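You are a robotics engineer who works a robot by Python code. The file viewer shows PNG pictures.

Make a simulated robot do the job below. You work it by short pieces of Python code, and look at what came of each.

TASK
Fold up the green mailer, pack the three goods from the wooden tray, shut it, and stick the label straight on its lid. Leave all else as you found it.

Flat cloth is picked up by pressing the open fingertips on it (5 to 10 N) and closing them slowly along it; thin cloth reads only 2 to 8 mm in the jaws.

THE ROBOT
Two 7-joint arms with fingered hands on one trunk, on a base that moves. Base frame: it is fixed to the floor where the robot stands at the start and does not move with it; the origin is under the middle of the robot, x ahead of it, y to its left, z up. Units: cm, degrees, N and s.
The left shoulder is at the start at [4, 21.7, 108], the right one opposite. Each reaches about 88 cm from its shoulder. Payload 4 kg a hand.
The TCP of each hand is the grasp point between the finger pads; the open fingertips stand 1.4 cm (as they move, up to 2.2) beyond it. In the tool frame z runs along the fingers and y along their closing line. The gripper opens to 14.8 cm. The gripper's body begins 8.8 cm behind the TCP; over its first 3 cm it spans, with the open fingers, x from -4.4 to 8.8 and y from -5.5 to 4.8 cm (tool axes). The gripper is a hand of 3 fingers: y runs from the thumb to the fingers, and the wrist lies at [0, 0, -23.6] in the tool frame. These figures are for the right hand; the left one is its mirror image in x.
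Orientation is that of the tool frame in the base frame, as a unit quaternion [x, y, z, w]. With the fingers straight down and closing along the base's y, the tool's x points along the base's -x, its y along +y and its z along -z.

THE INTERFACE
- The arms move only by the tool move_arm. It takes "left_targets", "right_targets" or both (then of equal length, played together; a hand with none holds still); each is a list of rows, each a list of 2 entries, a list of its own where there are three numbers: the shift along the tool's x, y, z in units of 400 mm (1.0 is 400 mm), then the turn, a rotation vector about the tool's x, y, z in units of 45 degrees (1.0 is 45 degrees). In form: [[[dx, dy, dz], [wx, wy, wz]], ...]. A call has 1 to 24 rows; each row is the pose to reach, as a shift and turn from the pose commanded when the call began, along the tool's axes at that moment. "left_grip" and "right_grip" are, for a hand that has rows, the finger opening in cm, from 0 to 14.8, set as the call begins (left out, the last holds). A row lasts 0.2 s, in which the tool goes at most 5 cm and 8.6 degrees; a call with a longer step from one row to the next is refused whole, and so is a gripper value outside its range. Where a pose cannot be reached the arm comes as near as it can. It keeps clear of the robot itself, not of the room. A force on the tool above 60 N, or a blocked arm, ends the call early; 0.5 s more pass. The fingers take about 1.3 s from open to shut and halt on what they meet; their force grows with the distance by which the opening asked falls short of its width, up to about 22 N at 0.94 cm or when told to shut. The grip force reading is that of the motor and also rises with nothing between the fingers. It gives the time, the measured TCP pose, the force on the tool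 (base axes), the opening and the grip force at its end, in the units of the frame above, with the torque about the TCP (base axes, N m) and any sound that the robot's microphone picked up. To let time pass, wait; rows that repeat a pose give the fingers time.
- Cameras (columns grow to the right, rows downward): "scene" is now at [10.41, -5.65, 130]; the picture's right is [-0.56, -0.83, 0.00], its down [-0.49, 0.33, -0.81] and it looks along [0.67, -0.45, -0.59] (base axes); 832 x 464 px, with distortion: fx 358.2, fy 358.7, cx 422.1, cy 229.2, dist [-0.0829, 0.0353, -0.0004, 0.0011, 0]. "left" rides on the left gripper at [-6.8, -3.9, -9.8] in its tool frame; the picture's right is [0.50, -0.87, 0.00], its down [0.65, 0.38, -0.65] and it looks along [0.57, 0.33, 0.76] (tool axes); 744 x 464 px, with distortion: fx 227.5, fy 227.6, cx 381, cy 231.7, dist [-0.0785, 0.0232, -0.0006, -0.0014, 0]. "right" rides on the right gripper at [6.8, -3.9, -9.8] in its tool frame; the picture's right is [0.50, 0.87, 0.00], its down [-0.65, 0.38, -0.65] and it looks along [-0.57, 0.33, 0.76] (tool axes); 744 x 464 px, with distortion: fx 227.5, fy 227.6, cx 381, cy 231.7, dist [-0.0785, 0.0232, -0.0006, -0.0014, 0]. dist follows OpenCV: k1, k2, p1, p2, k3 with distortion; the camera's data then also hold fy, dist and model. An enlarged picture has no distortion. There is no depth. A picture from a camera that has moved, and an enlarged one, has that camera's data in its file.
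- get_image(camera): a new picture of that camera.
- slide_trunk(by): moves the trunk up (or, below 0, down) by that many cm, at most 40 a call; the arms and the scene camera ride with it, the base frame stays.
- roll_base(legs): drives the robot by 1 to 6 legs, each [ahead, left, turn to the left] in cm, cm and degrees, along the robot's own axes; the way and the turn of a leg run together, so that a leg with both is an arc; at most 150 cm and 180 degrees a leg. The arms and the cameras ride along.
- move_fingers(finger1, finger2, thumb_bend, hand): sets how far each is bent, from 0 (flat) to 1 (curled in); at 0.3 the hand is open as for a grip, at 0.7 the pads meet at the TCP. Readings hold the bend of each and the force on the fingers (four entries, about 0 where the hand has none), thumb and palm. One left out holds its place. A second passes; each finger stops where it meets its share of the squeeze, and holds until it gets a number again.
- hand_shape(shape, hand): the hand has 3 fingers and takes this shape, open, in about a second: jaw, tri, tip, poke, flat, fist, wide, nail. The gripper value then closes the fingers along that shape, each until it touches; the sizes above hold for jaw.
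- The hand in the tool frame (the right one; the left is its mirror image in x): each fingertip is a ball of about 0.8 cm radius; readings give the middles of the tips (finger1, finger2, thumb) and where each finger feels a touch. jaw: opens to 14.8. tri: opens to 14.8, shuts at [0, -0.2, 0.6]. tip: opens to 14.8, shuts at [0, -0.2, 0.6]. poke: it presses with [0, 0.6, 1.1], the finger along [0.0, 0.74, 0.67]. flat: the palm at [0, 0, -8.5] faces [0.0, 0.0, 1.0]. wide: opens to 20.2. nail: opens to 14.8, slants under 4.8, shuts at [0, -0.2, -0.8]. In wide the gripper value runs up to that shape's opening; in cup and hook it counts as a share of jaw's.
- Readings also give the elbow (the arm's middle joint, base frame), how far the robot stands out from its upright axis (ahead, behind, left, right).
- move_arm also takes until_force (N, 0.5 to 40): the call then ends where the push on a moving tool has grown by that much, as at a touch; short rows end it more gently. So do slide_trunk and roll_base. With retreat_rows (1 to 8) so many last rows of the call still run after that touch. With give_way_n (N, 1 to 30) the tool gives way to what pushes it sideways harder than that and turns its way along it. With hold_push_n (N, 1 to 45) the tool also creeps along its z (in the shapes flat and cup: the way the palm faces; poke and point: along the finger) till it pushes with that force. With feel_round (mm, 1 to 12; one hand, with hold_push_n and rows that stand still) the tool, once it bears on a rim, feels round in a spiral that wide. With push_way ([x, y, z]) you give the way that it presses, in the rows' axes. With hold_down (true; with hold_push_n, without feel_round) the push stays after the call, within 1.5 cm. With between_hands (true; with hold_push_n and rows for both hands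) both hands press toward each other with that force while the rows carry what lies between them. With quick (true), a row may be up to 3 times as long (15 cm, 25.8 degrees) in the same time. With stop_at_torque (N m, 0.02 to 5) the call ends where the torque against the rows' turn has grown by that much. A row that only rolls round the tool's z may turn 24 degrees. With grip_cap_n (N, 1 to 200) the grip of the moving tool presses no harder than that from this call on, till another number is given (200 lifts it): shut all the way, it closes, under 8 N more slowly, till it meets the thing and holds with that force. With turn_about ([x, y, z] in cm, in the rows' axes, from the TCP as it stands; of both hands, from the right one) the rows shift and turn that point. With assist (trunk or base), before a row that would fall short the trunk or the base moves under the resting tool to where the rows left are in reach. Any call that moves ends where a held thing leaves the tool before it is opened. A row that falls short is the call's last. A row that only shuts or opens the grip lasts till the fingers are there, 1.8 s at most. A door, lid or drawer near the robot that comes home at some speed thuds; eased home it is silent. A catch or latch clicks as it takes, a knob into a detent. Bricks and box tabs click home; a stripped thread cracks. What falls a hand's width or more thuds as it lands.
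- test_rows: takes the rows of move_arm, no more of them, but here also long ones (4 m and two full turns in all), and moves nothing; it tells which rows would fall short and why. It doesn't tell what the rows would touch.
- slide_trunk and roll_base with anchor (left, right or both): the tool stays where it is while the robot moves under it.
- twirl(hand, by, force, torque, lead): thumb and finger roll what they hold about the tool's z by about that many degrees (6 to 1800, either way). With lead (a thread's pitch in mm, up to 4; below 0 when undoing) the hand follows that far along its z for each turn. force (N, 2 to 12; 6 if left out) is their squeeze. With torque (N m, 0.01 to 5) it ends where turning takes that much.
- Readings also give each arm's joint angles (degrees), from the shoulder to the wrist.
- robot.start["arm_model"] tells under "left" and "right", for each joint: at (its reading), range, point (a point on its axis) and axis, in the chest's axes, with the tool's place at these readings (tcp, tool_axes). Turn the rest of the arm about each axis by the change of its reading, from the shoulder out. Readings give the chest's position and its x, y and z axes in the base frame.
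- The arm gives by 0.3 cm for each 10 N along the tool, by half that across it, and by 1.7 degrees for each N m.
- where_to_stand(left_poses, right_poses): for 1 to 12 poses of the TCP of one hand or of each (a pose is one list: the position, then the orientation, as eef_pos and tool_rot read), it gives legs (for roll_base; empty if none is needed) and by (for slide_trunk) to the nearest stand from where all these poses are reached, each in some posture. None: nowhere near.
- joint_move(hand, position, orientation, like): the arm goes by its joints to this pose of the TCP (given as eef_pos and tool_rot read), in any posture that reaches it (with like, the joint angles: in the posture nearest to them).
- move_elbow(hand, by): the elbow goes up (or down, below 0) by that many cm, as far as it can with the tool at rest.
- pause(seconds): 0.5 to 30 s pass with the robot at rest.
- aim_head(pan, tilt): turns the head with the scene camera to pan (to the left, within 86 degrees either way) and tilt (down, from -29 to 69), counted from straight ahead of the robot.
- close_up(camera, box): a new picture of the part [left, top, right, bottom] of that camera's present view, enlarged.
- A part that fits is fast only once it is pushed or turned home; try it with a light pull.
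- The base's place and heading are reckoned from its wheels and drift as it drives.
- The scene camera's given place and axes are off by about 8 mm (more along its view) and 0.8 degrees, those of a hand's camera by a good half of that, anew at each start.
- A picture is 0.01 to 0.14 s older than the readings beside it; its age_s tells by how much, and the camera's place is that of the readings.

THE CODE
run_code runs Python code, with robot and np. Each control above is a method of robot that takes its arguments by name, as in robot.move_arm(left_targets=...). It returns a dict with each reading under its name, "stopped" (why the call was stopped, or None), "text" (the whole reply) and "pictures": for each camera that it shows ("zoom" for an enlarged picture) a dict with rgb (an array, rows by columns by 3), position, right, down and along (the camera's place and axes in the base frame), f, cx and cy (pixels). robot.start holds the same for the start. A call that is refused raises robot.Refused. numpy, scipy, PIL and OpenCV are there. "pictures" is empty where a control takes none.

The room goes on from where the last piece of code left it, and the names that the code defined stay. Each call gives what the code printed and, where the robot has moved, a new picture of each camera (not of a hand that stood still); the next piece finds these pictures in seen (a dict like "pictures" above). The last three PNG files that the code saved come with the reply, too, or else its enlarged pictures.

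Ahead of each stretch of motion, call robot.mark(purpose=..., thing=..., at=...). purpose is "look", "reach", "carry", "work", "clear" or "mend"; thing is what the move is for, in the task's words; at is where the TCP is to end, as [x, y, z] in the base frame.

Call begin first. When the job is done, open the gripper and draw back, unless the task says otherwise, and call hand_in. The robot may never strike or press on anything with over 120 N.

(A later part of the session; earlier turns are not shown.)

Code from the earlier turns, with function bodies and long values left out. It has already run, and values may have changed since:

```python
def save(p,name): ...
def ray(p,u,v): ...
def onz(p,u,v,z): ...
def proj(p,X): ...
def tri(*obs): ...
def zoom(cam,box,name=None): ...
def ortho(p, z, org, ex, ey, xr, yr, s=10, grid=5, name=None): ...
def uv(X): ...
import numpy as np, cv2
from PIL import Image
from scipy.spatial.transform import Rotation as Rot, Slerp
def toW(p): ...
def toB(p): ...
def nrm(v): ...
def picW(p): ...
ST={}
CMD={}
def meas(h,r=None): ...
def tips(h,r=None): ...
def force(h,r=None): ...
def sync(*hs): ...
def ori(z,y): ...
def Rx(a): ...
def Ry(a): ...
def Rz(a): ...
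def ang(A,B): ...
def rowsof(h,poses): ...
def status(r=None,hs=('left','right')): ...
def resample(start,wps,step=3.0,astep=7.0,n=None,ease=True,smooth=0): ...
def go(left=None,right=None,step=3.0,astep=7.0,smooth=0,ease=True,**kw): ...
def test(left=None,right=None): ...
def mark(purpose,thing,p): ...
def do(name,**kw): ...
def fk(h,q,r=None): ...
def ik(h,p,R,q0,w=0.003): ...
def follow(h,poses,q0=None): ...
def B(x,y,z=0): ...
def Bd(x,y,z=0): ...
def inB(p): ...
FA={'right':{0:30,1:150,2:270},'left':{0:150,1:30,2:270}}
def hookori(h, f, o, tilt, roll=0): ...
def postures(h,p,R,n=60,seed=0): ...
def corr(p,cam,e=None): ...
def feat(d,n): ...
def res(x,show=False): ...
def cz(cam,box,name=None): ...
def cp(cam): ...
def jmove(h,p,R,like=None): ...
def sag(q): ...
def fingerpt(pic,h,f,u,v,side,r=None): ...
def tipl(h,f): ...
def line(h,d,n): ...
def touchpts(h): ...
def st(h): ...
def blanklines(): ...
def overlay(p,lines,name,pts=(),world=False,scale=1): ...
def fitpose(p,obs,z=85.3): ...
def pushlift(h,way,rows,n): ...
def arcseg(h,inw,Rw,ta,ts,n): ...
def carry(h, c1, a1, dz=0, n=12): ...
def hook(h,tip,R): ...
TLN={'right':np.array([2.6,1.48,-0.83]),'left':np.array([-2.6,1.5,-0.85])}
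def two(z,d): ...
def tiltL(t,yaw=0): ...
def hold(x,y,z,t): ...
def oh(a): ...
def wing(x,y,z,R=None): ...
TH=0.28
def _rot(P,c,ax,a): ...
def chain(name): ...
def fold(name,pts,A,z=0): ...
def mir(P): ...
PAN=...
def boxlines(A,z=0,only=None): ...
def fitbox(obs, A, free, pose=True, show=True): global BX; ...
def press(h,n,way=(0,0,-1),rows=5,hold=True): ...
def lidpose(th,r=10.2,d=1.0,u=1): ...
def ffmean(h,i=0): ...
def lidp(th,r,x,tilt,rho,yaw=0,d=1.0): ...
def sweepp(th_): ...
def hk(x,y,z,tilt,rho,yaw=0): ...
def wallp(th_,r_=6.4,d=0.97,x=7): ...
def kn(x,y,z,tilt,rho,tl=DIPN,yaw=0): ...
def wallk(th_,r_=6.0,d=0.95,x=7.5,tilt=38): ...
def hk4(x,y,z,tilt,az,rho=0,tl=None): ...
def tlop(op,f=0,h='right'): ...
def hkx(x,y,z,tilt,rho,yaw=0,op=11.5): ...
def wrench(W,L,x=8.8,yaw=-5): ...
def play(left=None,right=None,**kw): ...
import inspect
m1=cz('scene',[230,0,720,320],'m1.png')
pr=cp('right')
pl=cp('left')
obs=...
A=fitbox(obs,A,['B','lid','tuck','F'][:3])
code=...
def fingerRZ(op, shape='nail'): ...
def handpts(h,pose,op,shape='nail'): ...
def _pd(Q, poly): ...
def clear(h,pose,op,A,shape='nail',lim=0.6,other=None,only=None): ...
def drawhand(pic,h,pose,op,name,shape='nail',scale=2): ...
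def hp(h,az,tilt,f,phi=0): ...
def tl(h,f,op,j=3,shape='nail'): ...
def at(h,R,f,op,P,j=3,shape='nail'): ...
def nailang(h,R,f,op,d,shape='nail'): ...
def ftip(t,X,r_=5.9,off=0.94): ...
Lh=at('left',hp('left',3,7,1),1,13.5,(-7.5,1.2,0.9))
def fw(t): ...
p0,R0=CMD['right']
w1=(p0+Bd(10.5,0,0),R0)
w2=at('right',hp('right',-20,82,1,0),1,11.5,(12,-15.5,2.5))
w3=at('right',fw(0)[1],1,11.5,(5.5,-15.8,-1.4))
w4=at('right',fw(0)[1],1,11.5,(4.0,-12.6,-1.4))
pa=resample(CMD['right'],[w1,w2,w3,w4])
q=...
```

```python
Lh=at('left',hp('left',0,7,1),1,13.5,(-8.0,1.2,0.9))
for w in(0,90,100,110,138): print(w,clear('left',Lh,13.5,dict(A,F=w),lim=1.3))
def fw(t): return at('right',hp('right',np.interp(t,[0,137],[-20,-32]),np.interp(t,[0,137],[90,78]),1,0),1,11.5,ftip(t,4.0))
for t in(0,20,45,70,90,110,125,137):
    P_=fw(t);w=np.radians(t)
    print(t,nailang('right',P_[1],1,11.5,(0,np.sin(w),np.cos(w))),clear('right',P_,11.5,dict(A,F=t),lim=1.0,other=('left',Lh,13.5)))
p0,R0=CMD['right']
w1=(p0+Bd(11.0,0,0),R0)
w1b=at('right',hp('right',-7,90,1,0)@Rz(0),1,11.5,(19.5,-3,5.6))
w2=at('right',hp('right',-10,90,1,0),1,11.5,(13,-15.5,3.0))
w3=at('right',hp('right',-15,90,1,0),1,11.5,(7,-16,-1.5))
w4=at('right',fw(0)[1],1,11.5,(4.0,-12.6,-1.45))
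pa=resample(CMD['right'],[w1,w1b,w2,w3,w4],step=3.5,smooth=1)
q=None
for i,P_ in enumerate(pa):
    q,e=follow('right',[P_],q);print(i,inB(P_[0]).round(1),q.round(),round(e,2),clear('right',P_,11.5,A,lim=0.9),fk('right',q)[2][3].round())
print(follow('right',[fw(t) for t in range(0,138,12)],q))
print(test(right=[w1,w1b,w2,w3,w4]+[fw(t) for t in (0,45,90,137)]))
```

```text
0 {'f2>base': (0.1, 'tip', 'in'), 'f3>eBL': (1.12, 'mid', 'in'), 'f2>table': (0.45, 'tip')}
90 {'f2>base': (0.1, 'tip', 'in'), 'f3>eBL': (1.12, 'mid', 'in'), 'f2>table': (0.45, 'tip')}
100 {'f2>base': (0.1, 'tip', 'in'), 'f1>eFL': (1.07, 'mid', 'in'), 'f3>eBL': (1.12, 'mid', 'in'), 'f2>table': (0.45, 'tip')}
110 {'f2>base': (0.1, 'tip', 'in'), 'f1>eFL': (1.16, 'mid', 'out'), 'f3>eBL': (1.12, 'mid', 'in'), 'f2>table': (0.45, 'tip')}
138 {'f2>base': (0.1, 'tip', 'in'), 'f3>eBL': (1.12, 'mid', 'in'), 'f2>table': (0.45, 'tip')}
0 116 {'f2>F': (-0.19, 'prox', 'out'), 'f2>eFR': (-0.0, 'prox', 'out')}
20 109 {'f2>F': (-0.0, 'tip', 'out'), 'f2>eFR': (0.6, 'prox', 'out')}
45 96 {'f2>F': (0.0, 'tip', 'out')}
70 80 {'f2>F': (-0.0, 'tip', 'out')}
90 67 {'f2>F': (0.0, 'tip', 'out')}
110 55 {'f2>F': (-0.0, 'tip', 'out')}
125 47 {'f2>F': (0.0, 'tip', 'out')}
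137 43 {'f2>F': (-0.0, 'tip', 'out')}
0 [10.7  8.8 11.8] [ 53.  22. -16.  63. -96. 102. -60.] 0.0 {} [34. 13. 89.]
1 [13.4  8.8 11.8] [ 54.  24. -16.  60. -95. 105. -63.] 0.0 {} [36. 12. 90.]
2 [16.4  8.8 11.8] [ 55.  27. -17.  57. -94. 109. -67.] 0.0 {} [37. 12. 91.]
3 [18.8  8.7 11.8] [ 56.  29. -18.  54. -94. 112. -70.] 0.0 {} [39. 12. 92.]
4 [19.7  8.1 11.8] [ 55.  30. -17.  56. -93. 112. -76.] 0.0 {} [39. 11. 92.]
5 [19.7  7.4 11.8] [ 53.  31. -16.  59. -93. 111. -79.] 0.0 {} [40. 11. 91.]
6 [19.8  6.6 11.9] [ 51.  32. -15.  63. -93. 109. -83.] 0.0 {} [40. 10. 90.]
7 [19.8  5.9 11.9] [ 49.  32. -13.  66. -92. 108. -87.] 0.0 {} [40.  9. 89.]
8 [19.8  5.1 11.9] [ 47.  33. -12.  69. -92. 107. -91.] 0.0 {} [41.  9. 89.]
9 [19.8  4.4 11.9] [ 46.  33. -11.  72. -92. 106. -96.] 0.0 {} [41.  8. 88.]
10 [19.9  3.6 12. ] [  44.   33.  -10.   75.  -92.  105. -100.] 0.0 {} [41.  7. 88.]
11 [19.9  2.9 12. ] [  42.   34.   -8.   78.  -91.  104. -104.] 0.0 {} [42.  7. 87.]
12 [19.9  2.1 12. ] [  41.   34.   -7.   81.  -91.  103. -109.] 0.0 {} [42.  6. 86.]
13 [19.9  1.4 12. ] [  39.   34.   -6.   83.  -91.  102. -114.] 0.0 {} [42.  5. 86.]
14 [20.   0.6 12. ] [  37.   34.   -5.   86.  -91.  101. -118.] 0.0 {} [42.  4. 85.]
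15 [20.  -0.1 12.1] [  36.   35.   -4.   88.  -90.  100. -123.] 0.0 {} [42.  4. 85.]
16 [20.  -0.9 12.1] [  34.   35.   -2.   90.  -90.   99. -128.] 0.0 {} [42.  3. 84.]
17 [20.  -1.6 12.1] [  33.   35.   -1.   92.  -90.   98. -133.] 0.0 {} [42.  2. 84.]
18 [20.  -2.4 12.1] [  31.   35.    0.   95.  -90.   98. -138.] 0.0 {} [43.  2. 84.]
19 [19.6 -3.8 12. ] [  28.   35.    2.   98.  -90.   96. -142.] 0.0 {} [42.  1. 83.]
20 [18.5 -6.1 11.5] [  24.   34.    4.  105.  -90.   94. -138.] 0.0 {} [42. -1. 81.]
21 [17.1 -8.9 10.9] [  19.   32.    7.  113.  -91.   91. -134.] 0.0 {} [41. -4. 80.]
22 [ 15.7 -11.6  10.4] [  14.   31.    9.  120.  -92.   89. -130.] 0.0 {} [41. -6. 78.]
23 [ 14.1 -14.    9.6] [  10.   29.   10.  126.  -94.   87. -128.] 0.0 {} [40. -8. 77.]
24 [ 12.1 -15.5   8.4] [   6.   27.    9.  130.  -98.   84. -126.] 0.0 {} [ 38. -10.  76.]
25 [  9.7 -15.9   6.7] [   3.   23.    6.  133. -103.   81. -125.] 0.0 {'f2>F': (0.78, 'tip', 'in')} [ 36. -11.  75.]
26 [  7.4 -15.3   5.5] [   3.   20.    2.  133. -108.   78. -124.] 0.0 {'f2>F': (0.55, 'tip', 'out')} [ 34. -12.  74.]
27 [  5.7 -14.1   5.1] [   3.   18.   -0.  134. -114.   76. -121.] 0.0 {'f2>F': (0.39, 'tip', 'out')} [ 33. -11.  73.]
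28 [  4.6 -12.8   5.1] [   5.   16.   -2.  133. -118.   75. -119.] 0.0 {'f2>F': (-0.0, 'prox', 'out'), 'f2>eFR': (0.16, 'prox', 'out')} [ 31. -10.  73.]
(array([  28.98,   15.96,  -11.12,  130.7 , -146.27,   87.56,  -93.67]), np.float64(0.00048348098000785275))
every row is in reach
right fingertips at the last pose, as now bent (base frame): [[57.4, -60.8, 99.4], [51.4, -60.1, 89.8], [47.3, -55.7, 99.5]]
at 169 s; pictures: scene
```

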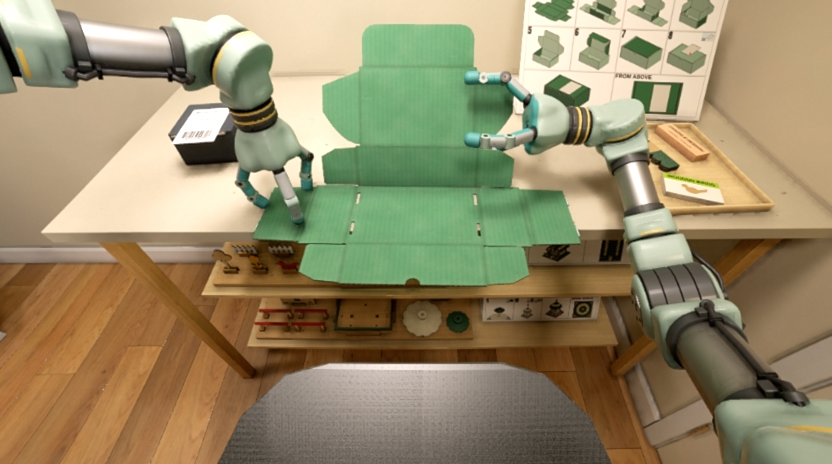

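```python
def path(h,pts,R1,n,prog=None,smooth=2,start=None):
    p0,R0=start or CMD[h];P=np.array([p0]+list(pts));s_=np.r_[0,np.cumsum(np.linalg.norm(np.diff(P,axis=0),axis=1)+1e-6)];s_/=s_[-1]
    w=np.ones(n);w[0]=0.55;w[-1]=0.45
    if n>=8:w[1]=0.9;w[-2]=0.8
    u=np.cumsum(w)/w.sum();o=np.stack([np.interp(u,s_,P[:,i]) for i in range(3)],1)
    for _ in range(smooth):
        oo=np.vstack([p0,o]);oo[1:-1]=.25*oo[:-2]+.5*oo[1:-1]+.25*oo[2:];o=oo[1:]
    a_,b_=prog or (0,1);v=np.clip((u-a_)/(b_-a_),0,1);sl=Slerp([0,1],Rot.from_matrix([R0,R1]))
    return [(o[i],sl(v[i]).as_matrix()) for i in range(n)]
def chk(h,pa,op,A,lim=0.6,shape='nail',q=None,other=None,quiet=False):
    w=0
    for i,P_ in enumerate(pa):
        q,e=follow(h,[P_],q);w=max(w,e);o=op[i] if isinstance(op,(list,np.ndarray)) and len(op)==len(pa) else op
        c=clear(h,P_,o,A[i] if isinstance(A,list) else A,shape,lim,other=None if other is None else (other[0],other[1][i] if isinstance(other[1],list) else other[1])+tuple(other[2:]))
        if c or e>0.1: print(' ',h[0],i,inB(P_[0]).round(1),round(e,2),c)
    print(h,'end q',q.round(),'worst',round(w,2),'elbow',fk(h,q)[2][3].round());return q
def fw(t): return at('right',hp('right',np.interp(t,[0,137],[-25,-32]),np.interp(t,[0,137],[90,78]),1,0),1,11.5,ftip(t,3.5))
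p0,R0=CMD['right']
w3=at('right',hp('right',-18,90,1,0),1,11.5,(6.5,-16,-1.6))
pa1=path('right',[p0+Bd(10.5,0,0)],R0,4,smooth=0)
pa2=path('right',[B(19.8,5,11.8),B(18.5,-4,11.5),B(12,-16,8.5),w3[0]],w3[1],18,prog=(0,0.92),start=pa1[-1])
q=chk('right',pa1+pa2,11.5,A)
pl0,Rl0=meas('left')
Lh=at('left',hp('left',0,7,1),1,13.5,(-8.0,1.2,1.15))
la=path('left',[pl0+[0,0,2.0],Lh[0]+[0,0,1.5],Lh[0]],Lh[1],14,prog=(0.2,0.9),smooth=1,start=(pl0,Rl0))
chk('left',la,list(np.minimum(7+np.arange(1,15)*2.3,13.5)),A,lim=0.3)
mark('reach','green mailer: front wall',w3[0])
play(right=pa1)
if ST['r']['stopped'] is None:
    sync('left')
    play(left=la,right=pa2,lg=13.5)
st(['left','right'])
```

```text
right end q [  -1.   22.    1.  136. -109.   72. -121.] worst 0.0 elbow [ 35. -14.  74.]
  l 2 [-21.5   1.4   3.1] 0.0 {'f3>eBL': (0.03, 'dist', 'out')}
  l 3 [-20.9   1.4   3.4] 0.0 {'f3>eBL': (0.27, 'dist', 'out')}
left end q [ 116.   20. -127.   89.  -91.   85.   60.] worst 0.0 elbow [-32.  16. 121.]
t 174.9 stop:  []
  left B [-15.6    1.03   1.88] err [-0.18 -0.17 -0.79] F [-4.39 -5.54 21.  ] ff [0.0, 20.9, 0.0, 0.0, 0.0, 0.0] open 13.64
    tips [[-19.46, -5.59, 1.75], [-7.76, 1.16, 0.7], [-19.4, 7.5, 1.7]] touch [None, [-7.19, 1.05, -0.09], None] q [115.0, 22.0, -126.0, 90.0, -92.0, 84.0, 60.0]
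  right B [  7.12 -16.44   4.98] err [ 0.05 -0.26  0.03] F [0.02 0.2  0.2 ] ff [0.0, 0.0, 0.1, 0.1, 0.1, 0.0] open 11.46
    tips [[8.24, -10.85, 8.22], [6.59, -16.28, -1.57], [4.81, -21.76, 8.32]] touch [None, None, None] q [-1.0, 22.0, 1.0, 137.0, -109.0, 73.0, -121.0]
at 175 s; pictures: scene, right, left
```

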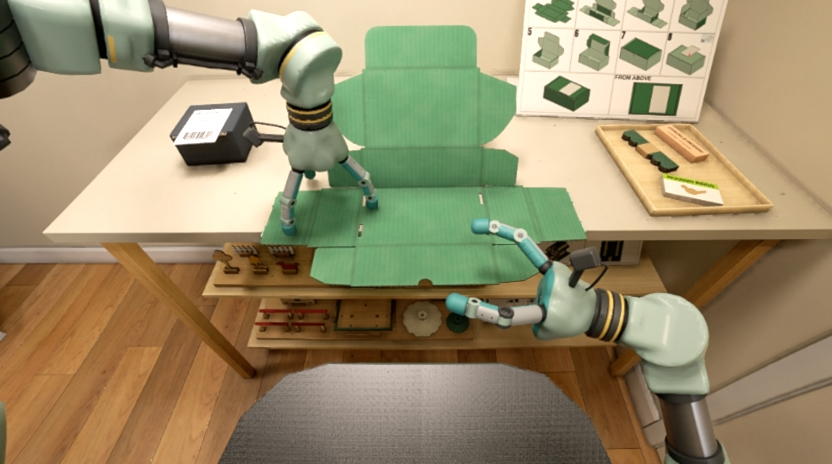

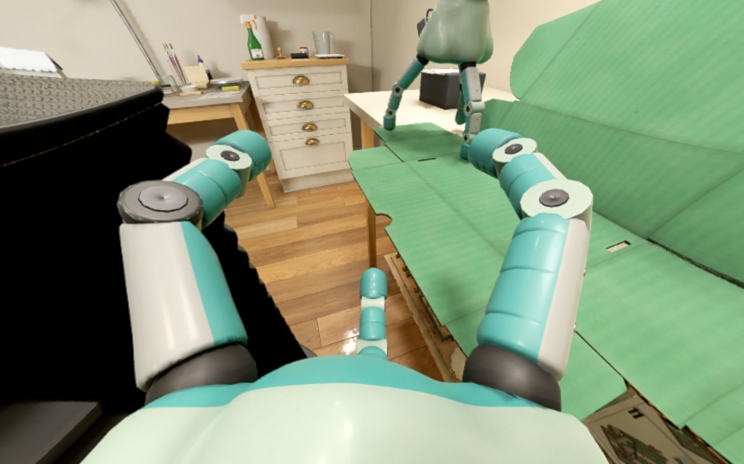

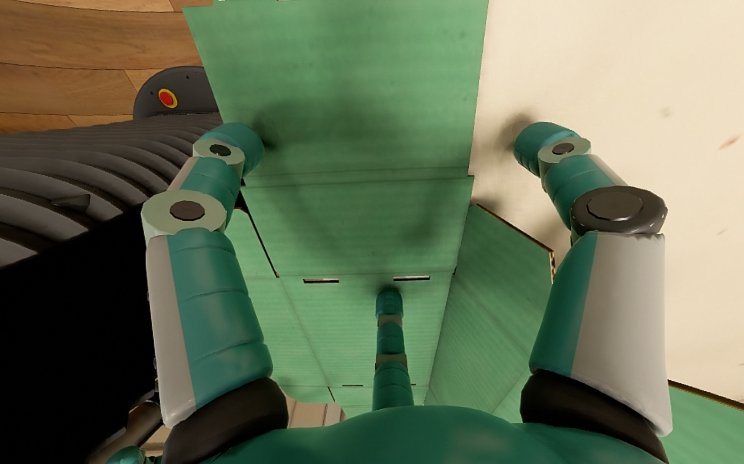

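```python
m1=cz('scene',[230,0,720,320],'m1.png');pl=cp('left');pr=cp('right')
overlay(m1,boxlines(A),'o1.png',scale=2);overlay(pl,boxlines(A),'o2.png',scale=2)
```

```text
at 175 s; pictures: m1.png, o1.png, o2.png
```

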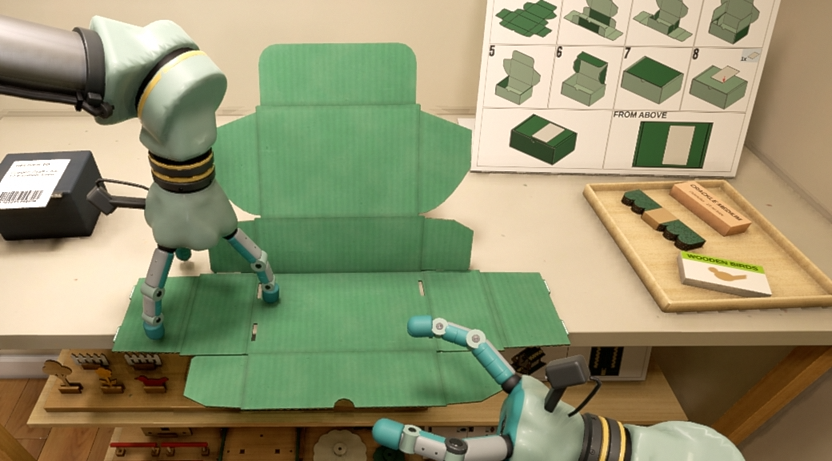

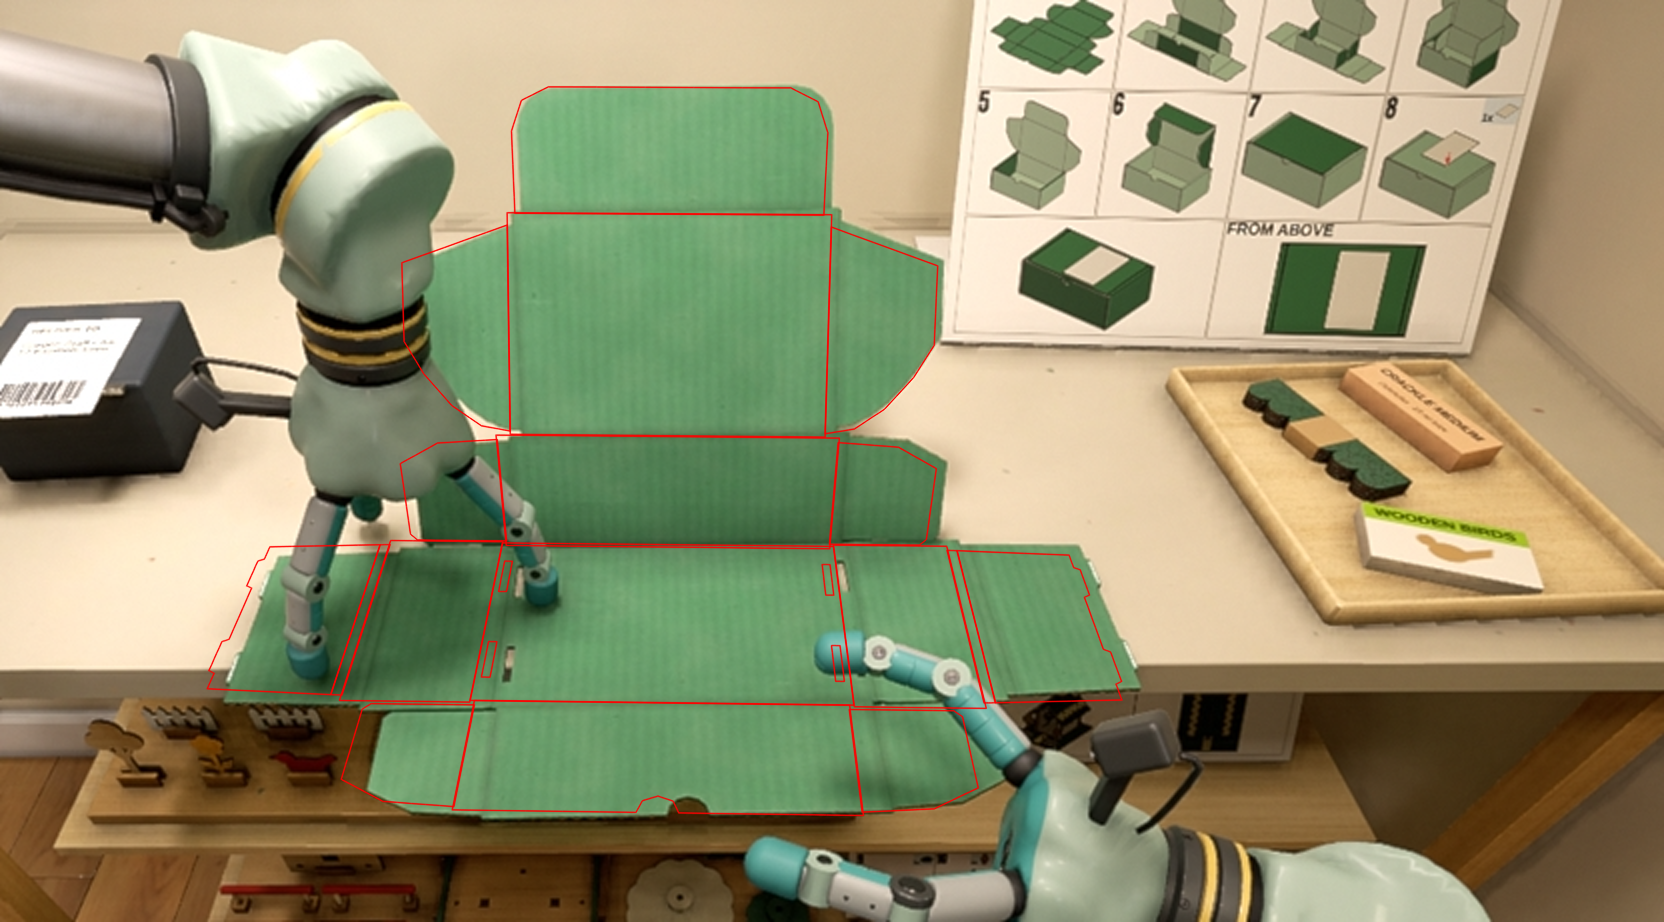

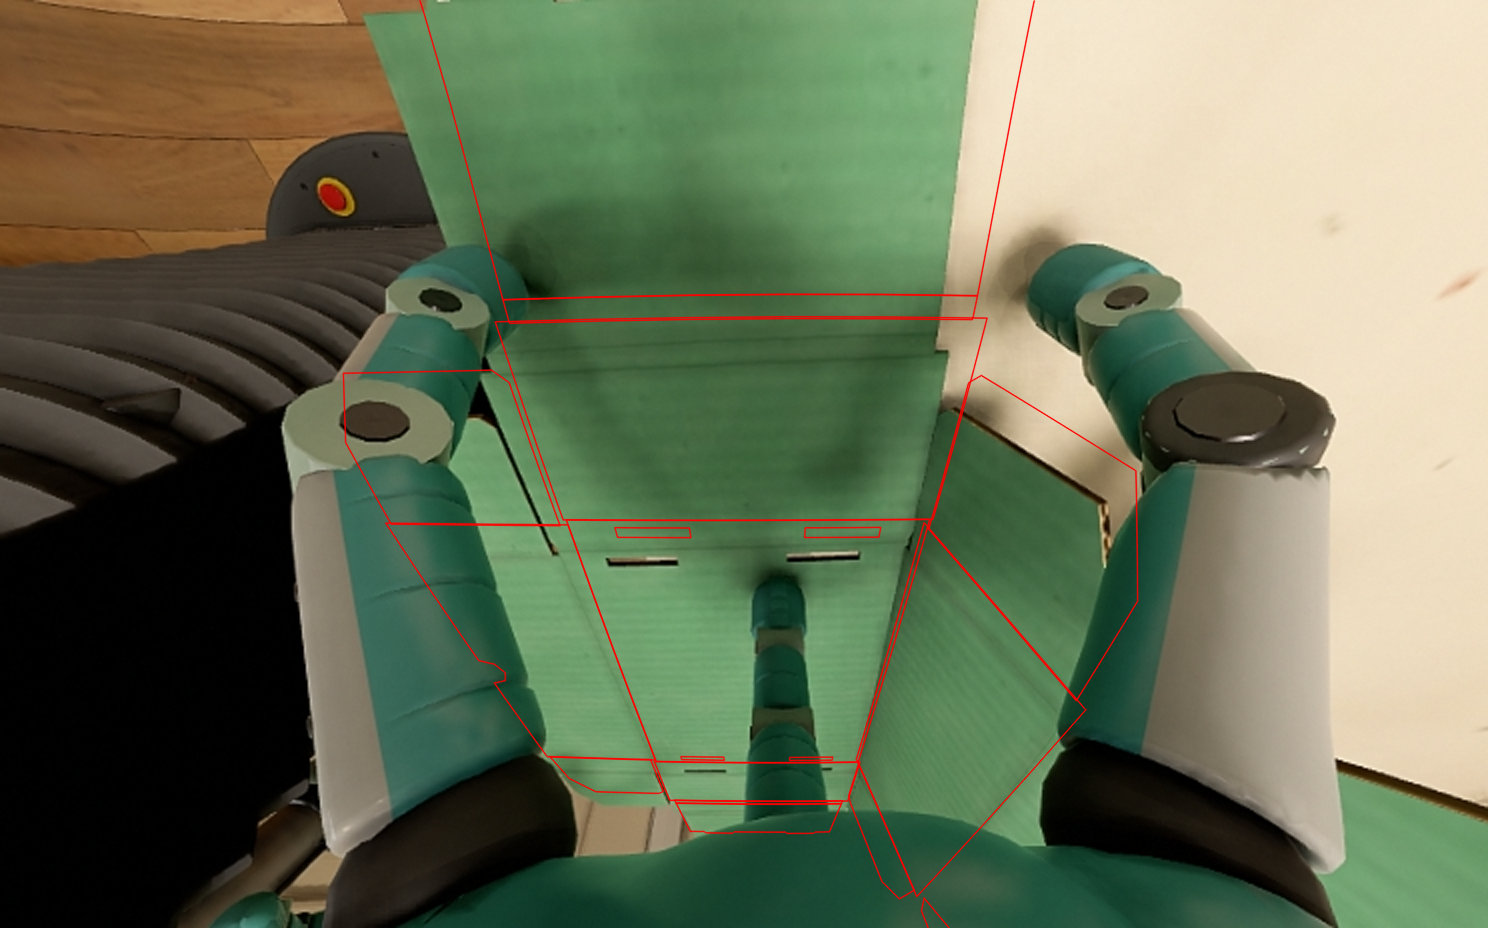

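```python
H2=lambda u,v:(u/2-.25,v/2-.25)
obs=[(m1,'base',(10.22,3.54),H2(842,576)),(m1,'base',(-10.22,-3.54),H2(509,664)),
(m1,'bR',(26.03,-6.08),H2(1139,688)),(m1,'bR',(26.03,6.08),H2(1079,545)),(m1,'bL',(-26.03,-6.08),H2(224,701)),
(m1,'wR',(16.15,24.2),H2(943,261)),(m1,'eBR',(16.81,12.21),H2(947,461)),(m1,'tuck',(0,33.8),H2(677,86)),(m1,'F',(0,-13),H2(688,797)),(m1,'eFL',(-16.81,-12.21),H2(367,789)),
(pl,'bL',(-26.03,-6.08),H2(364,16)),(pl,'base',(-10.22,3.54),H2(823,556)),(pl,'base',(-10.22,-3.54),H2(642,562)),(pl,'sL',(-18.25,6.82),H2(949,351))]
A=fitbox(obs,A,['B','lid'])
st(['left','right'])
for w in(0,90,100,110,138): print(w,clear('left',meas('left'),13.6,dict(A,F=w),lim=1.3))
drawhand(m1,'right',meas('right'),11.5,'o1.png');drawhand(m1,'left',meas('left'),13.6,'o2.png')
```

```text
pose [ 0.91 31.76  1.16] {'B': 68.2, 'lid': -17.5} res [0.08 0.11 0.16 0.06 0.21 0.08 0.04 0.13 0.11 0.18 0.22 0.19 0.24 0.06]
t 174.9 stop:  []
  left B [-16.71   1.82   1.88] err [-0.19 -0.17 -0.79] F [-4.6  -5.37 21.  ] ff [0.0, 20.9, 0.0, 0.0, 0.0, 0.0] open 13.64
    tips [[-20.83, -4.64, 1.75], [-8.87, 1.65, 0.7], [-20.26, 8.44, 1.7]] touch [None, [-8.32, 1.52, -0.09], None] q [115.0, 22.0, -126.0, 90.0, -92.0, 84.0, 60.0]
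  right B [  5.3  -16.53   4.98] err [ 0.04 -0.26  0.03] F [0.02 0.2  0.2 ] ff [0.0, 0.0, 0.1, 0.1, 0.1, 0.0] open 11.46
    tips [[6.64, -10.98, 8.22], [4.78, -16.34, -1.57], [2.79, -21.75, 8.32]] touch [None, None, None] q [-1.0, 22.0, 1.0, 137.0, -109.0, 73.0, -121.0]
0 {'f2>base': (-0.22, 'tip', 'in'), 'f2>sL': (0.86, 'tip', 'in'), 'f1>bL': (0.9, 'tip', 'in'), 'f2>table': (0.13, 'tip'), 'f3>table': (1.11, 'tip')}
90 {'f2>base': (-0.22, 'tip', 'in'), 'f2>sL': (0.86, 'tip', 'in'), 'f1>bL': (0.9, 'tip', 'in'), 'f2>table': (0.13, 'tip'), 'f3>table': (1.11, 'tip')}
100 {'f2>base': (-0.22, 'tip', 'in'), 'f2>sL': (0.86, 'tip', 'in'), 'f1>bL': (0.9, 'tip', 'in'), 'f2>table': (0.13, 'tip'), 'f3>table': (1.11, 'tip')}
110 {'f2>base': (-0.22, 'tip', 'in'), 'f2>sL': (0.86, 'tip', 'in'), 'f1>bL': (0.9, 'tip', 'in'), 'f2>table': (0.13, 'tip'), 'f3>table': (1.11, 'tip')}
138 {'f2>base': (-0.22, 'tip', 'in'), 'f2>sL': (0.86, 'tip', 'in'), 'f1>bL': (0.9, 'tip', 'in'), 'f2>table': (0.13, 'tip'), 'f3>table': (1.11, 'tip')}
at 175 s; pictures: o1.png, o2.png
```

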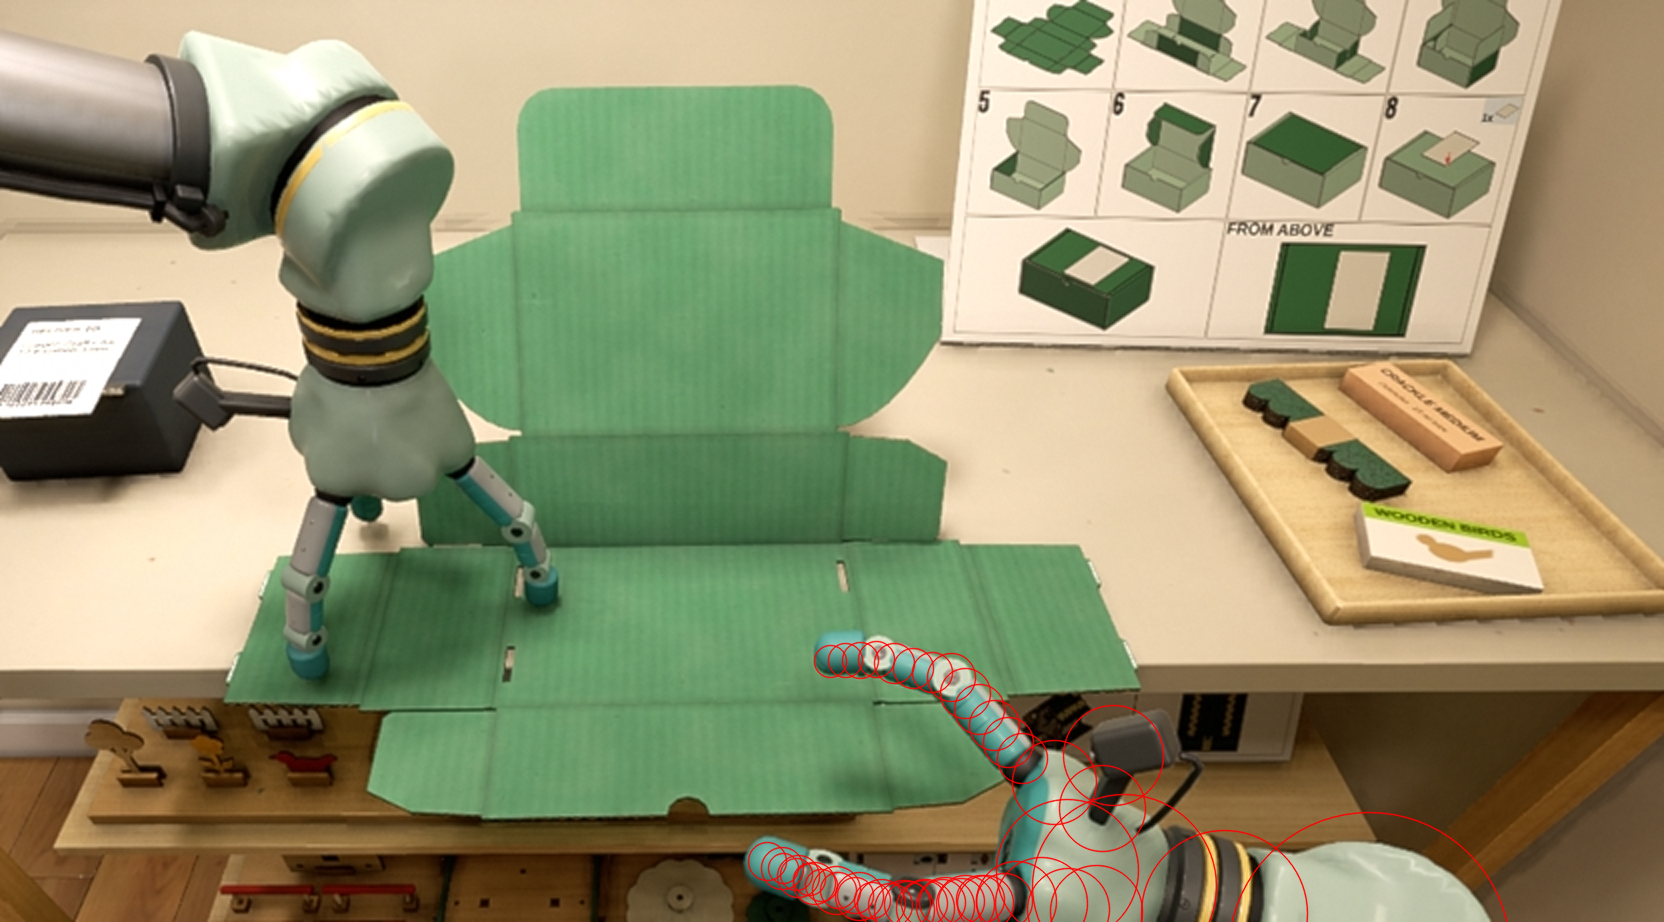

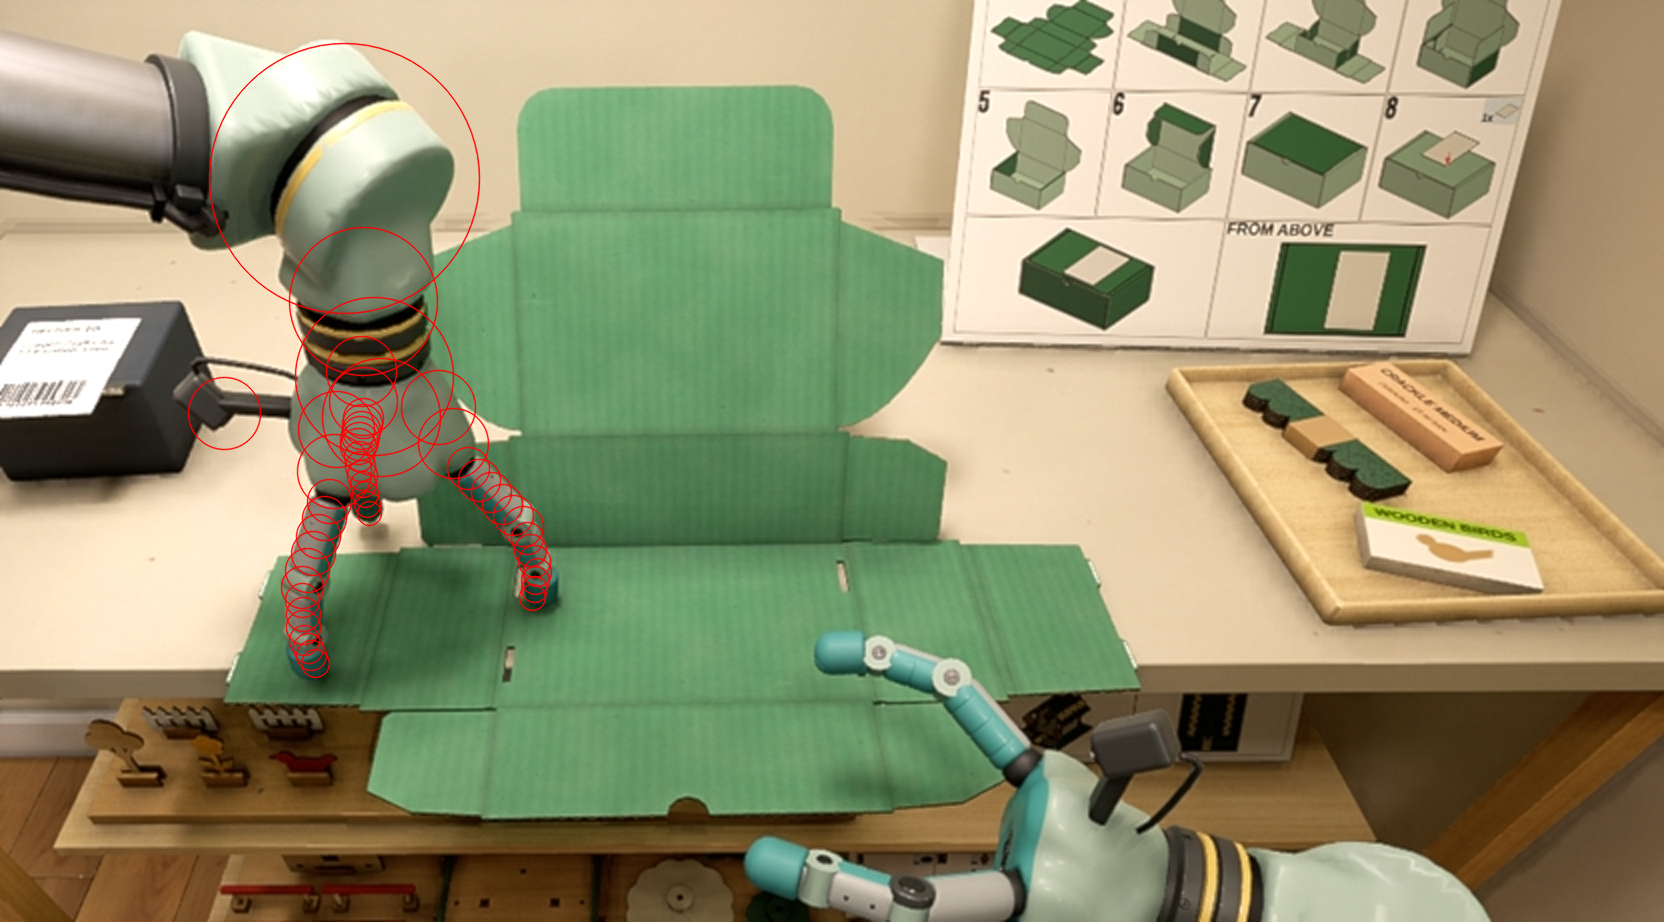

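```python
code=open('hand.py').read().replace("P.append([sx*7.0,-4.0,-11.0]);Rr.append(1.9)","P.append([sx*7.8,-4.5,-11.3]);Rr.append(2.0)");open('hand.py','w').write(code);exec(code)
sync('right')
def fw(t): return at('right',hp('right',np.interp(t,[0,137],[-25,-32]),np.interp(t,[0,137],[90,78]),1,0),1,11.5,ftip(t,2.7))
w4=at('right',fw(0)[1],1,11.5,(2.7,-12.7,-1.5))
ts=[6,13,21,30,40,50,60,70,80,90,100,109,117,124,130]
pa=resample(CMD['right'],[w4],n=3,ease=False)+[fw(t) for t in ts]
chk('right',pa,11.5,[A]*3+[dict(A,F=t) for t in ts],lim=-0.05)
mark('work','green mailer: front wall',fw(137)[0])
press('left',27,rows=3)
st('left')
play(right=pa)
st(['left','right'])
```

```text
right end q [  30.   18.  -12.  129. -141.   84.  -94.] worst 0.0 elbow [33.  3. 79.]
t 176.1 stop:  []
  left B [-16.57   1.95   1.82] err [0. 0. 0.] F [-2.92 -3.16 25.7 ] ff [0.0, 25.5, 0.1, 0.1, 0.0, 0.1] open 13.57
    tips [[-20.69, -4.51, 1.63], [-8.94, 1.71, 0.79], [-20.07, 8.58, 1.44]] touch [None, [-8.39, 1.65, -0.06], None] q [114.0, 23.0, -125.0, 90.0, -92.0, 84.0, 60.0]
t 180.3 stop:  []
  left B [-16.31   2.07   1.9 ] err [0.26 0.12 0.08] F [ 2.19 -0.98 25.6 ] ff [0.0, 25.2, 0.0, 0.1, 0.0, 0.0] open 13.54
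    tips [[-20.37, -4.42, 1.67], [-8.68, 1.9, 0.89], [-19.87, 8.67, 1.54]] touch [None, [-8.29, 1.8, 0.11], None] q [114.0, 23.0, -125.0, 90.0, -92.0, 84.0, 61.0]
  right B [ 2.17 -3.35 11.78] err [ 0.07 -0.1   0.26] F [-1.15 -1.97  2.7 ] ff [0.0, 3.2, 0.0, 0.0, 0.0, 0.1] open 11.32
    tips [[4.1, 2.14, 14.81], [2.63, -3.54, 5.49], [-1.77, -7.49, 14.84]] touch [None, [2.27, -2.9, 5.07], None] q [30.0, 18.0, -12.0, 130.0, -142.0, 85.0, -92.0]
at 180 s; pictures: scene, right, left
```

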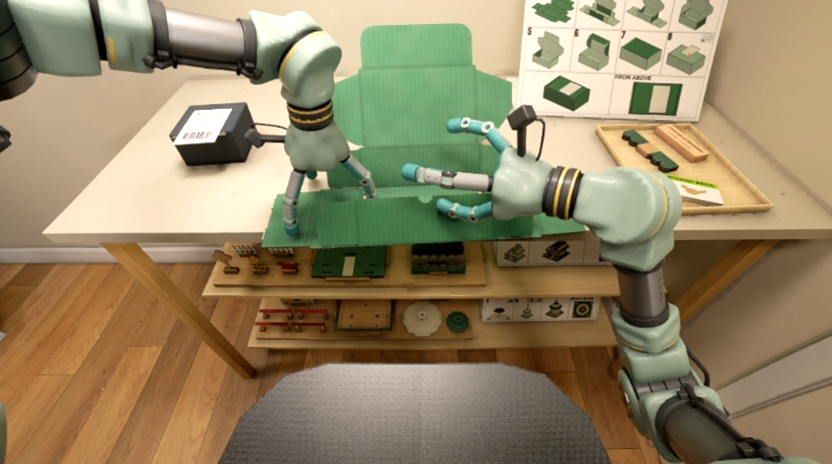

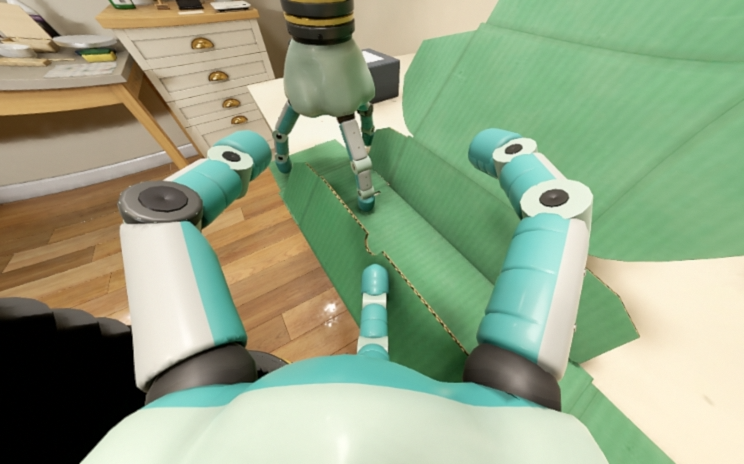

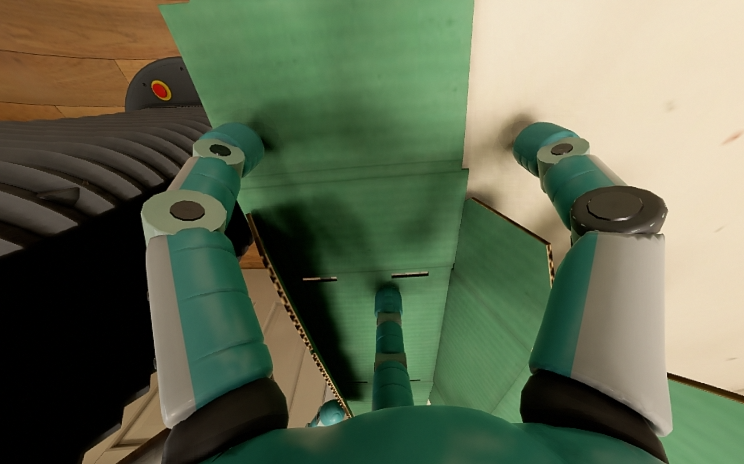

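```python
m1=cz('scene',[230,0,720,320],'m1.png');pl=cp('left');pr=cp('right')
A['F']=128
overlay(m1,boxlines(A),'o1.png',scale=2);overlay(pl,boxlines(A),'o2.png',scale=2);overlay(pr,boxlines(A),'o3.png',scale=2)
```

```text
at 180 s; pictures: o1.png, o2.png, o3.png
```

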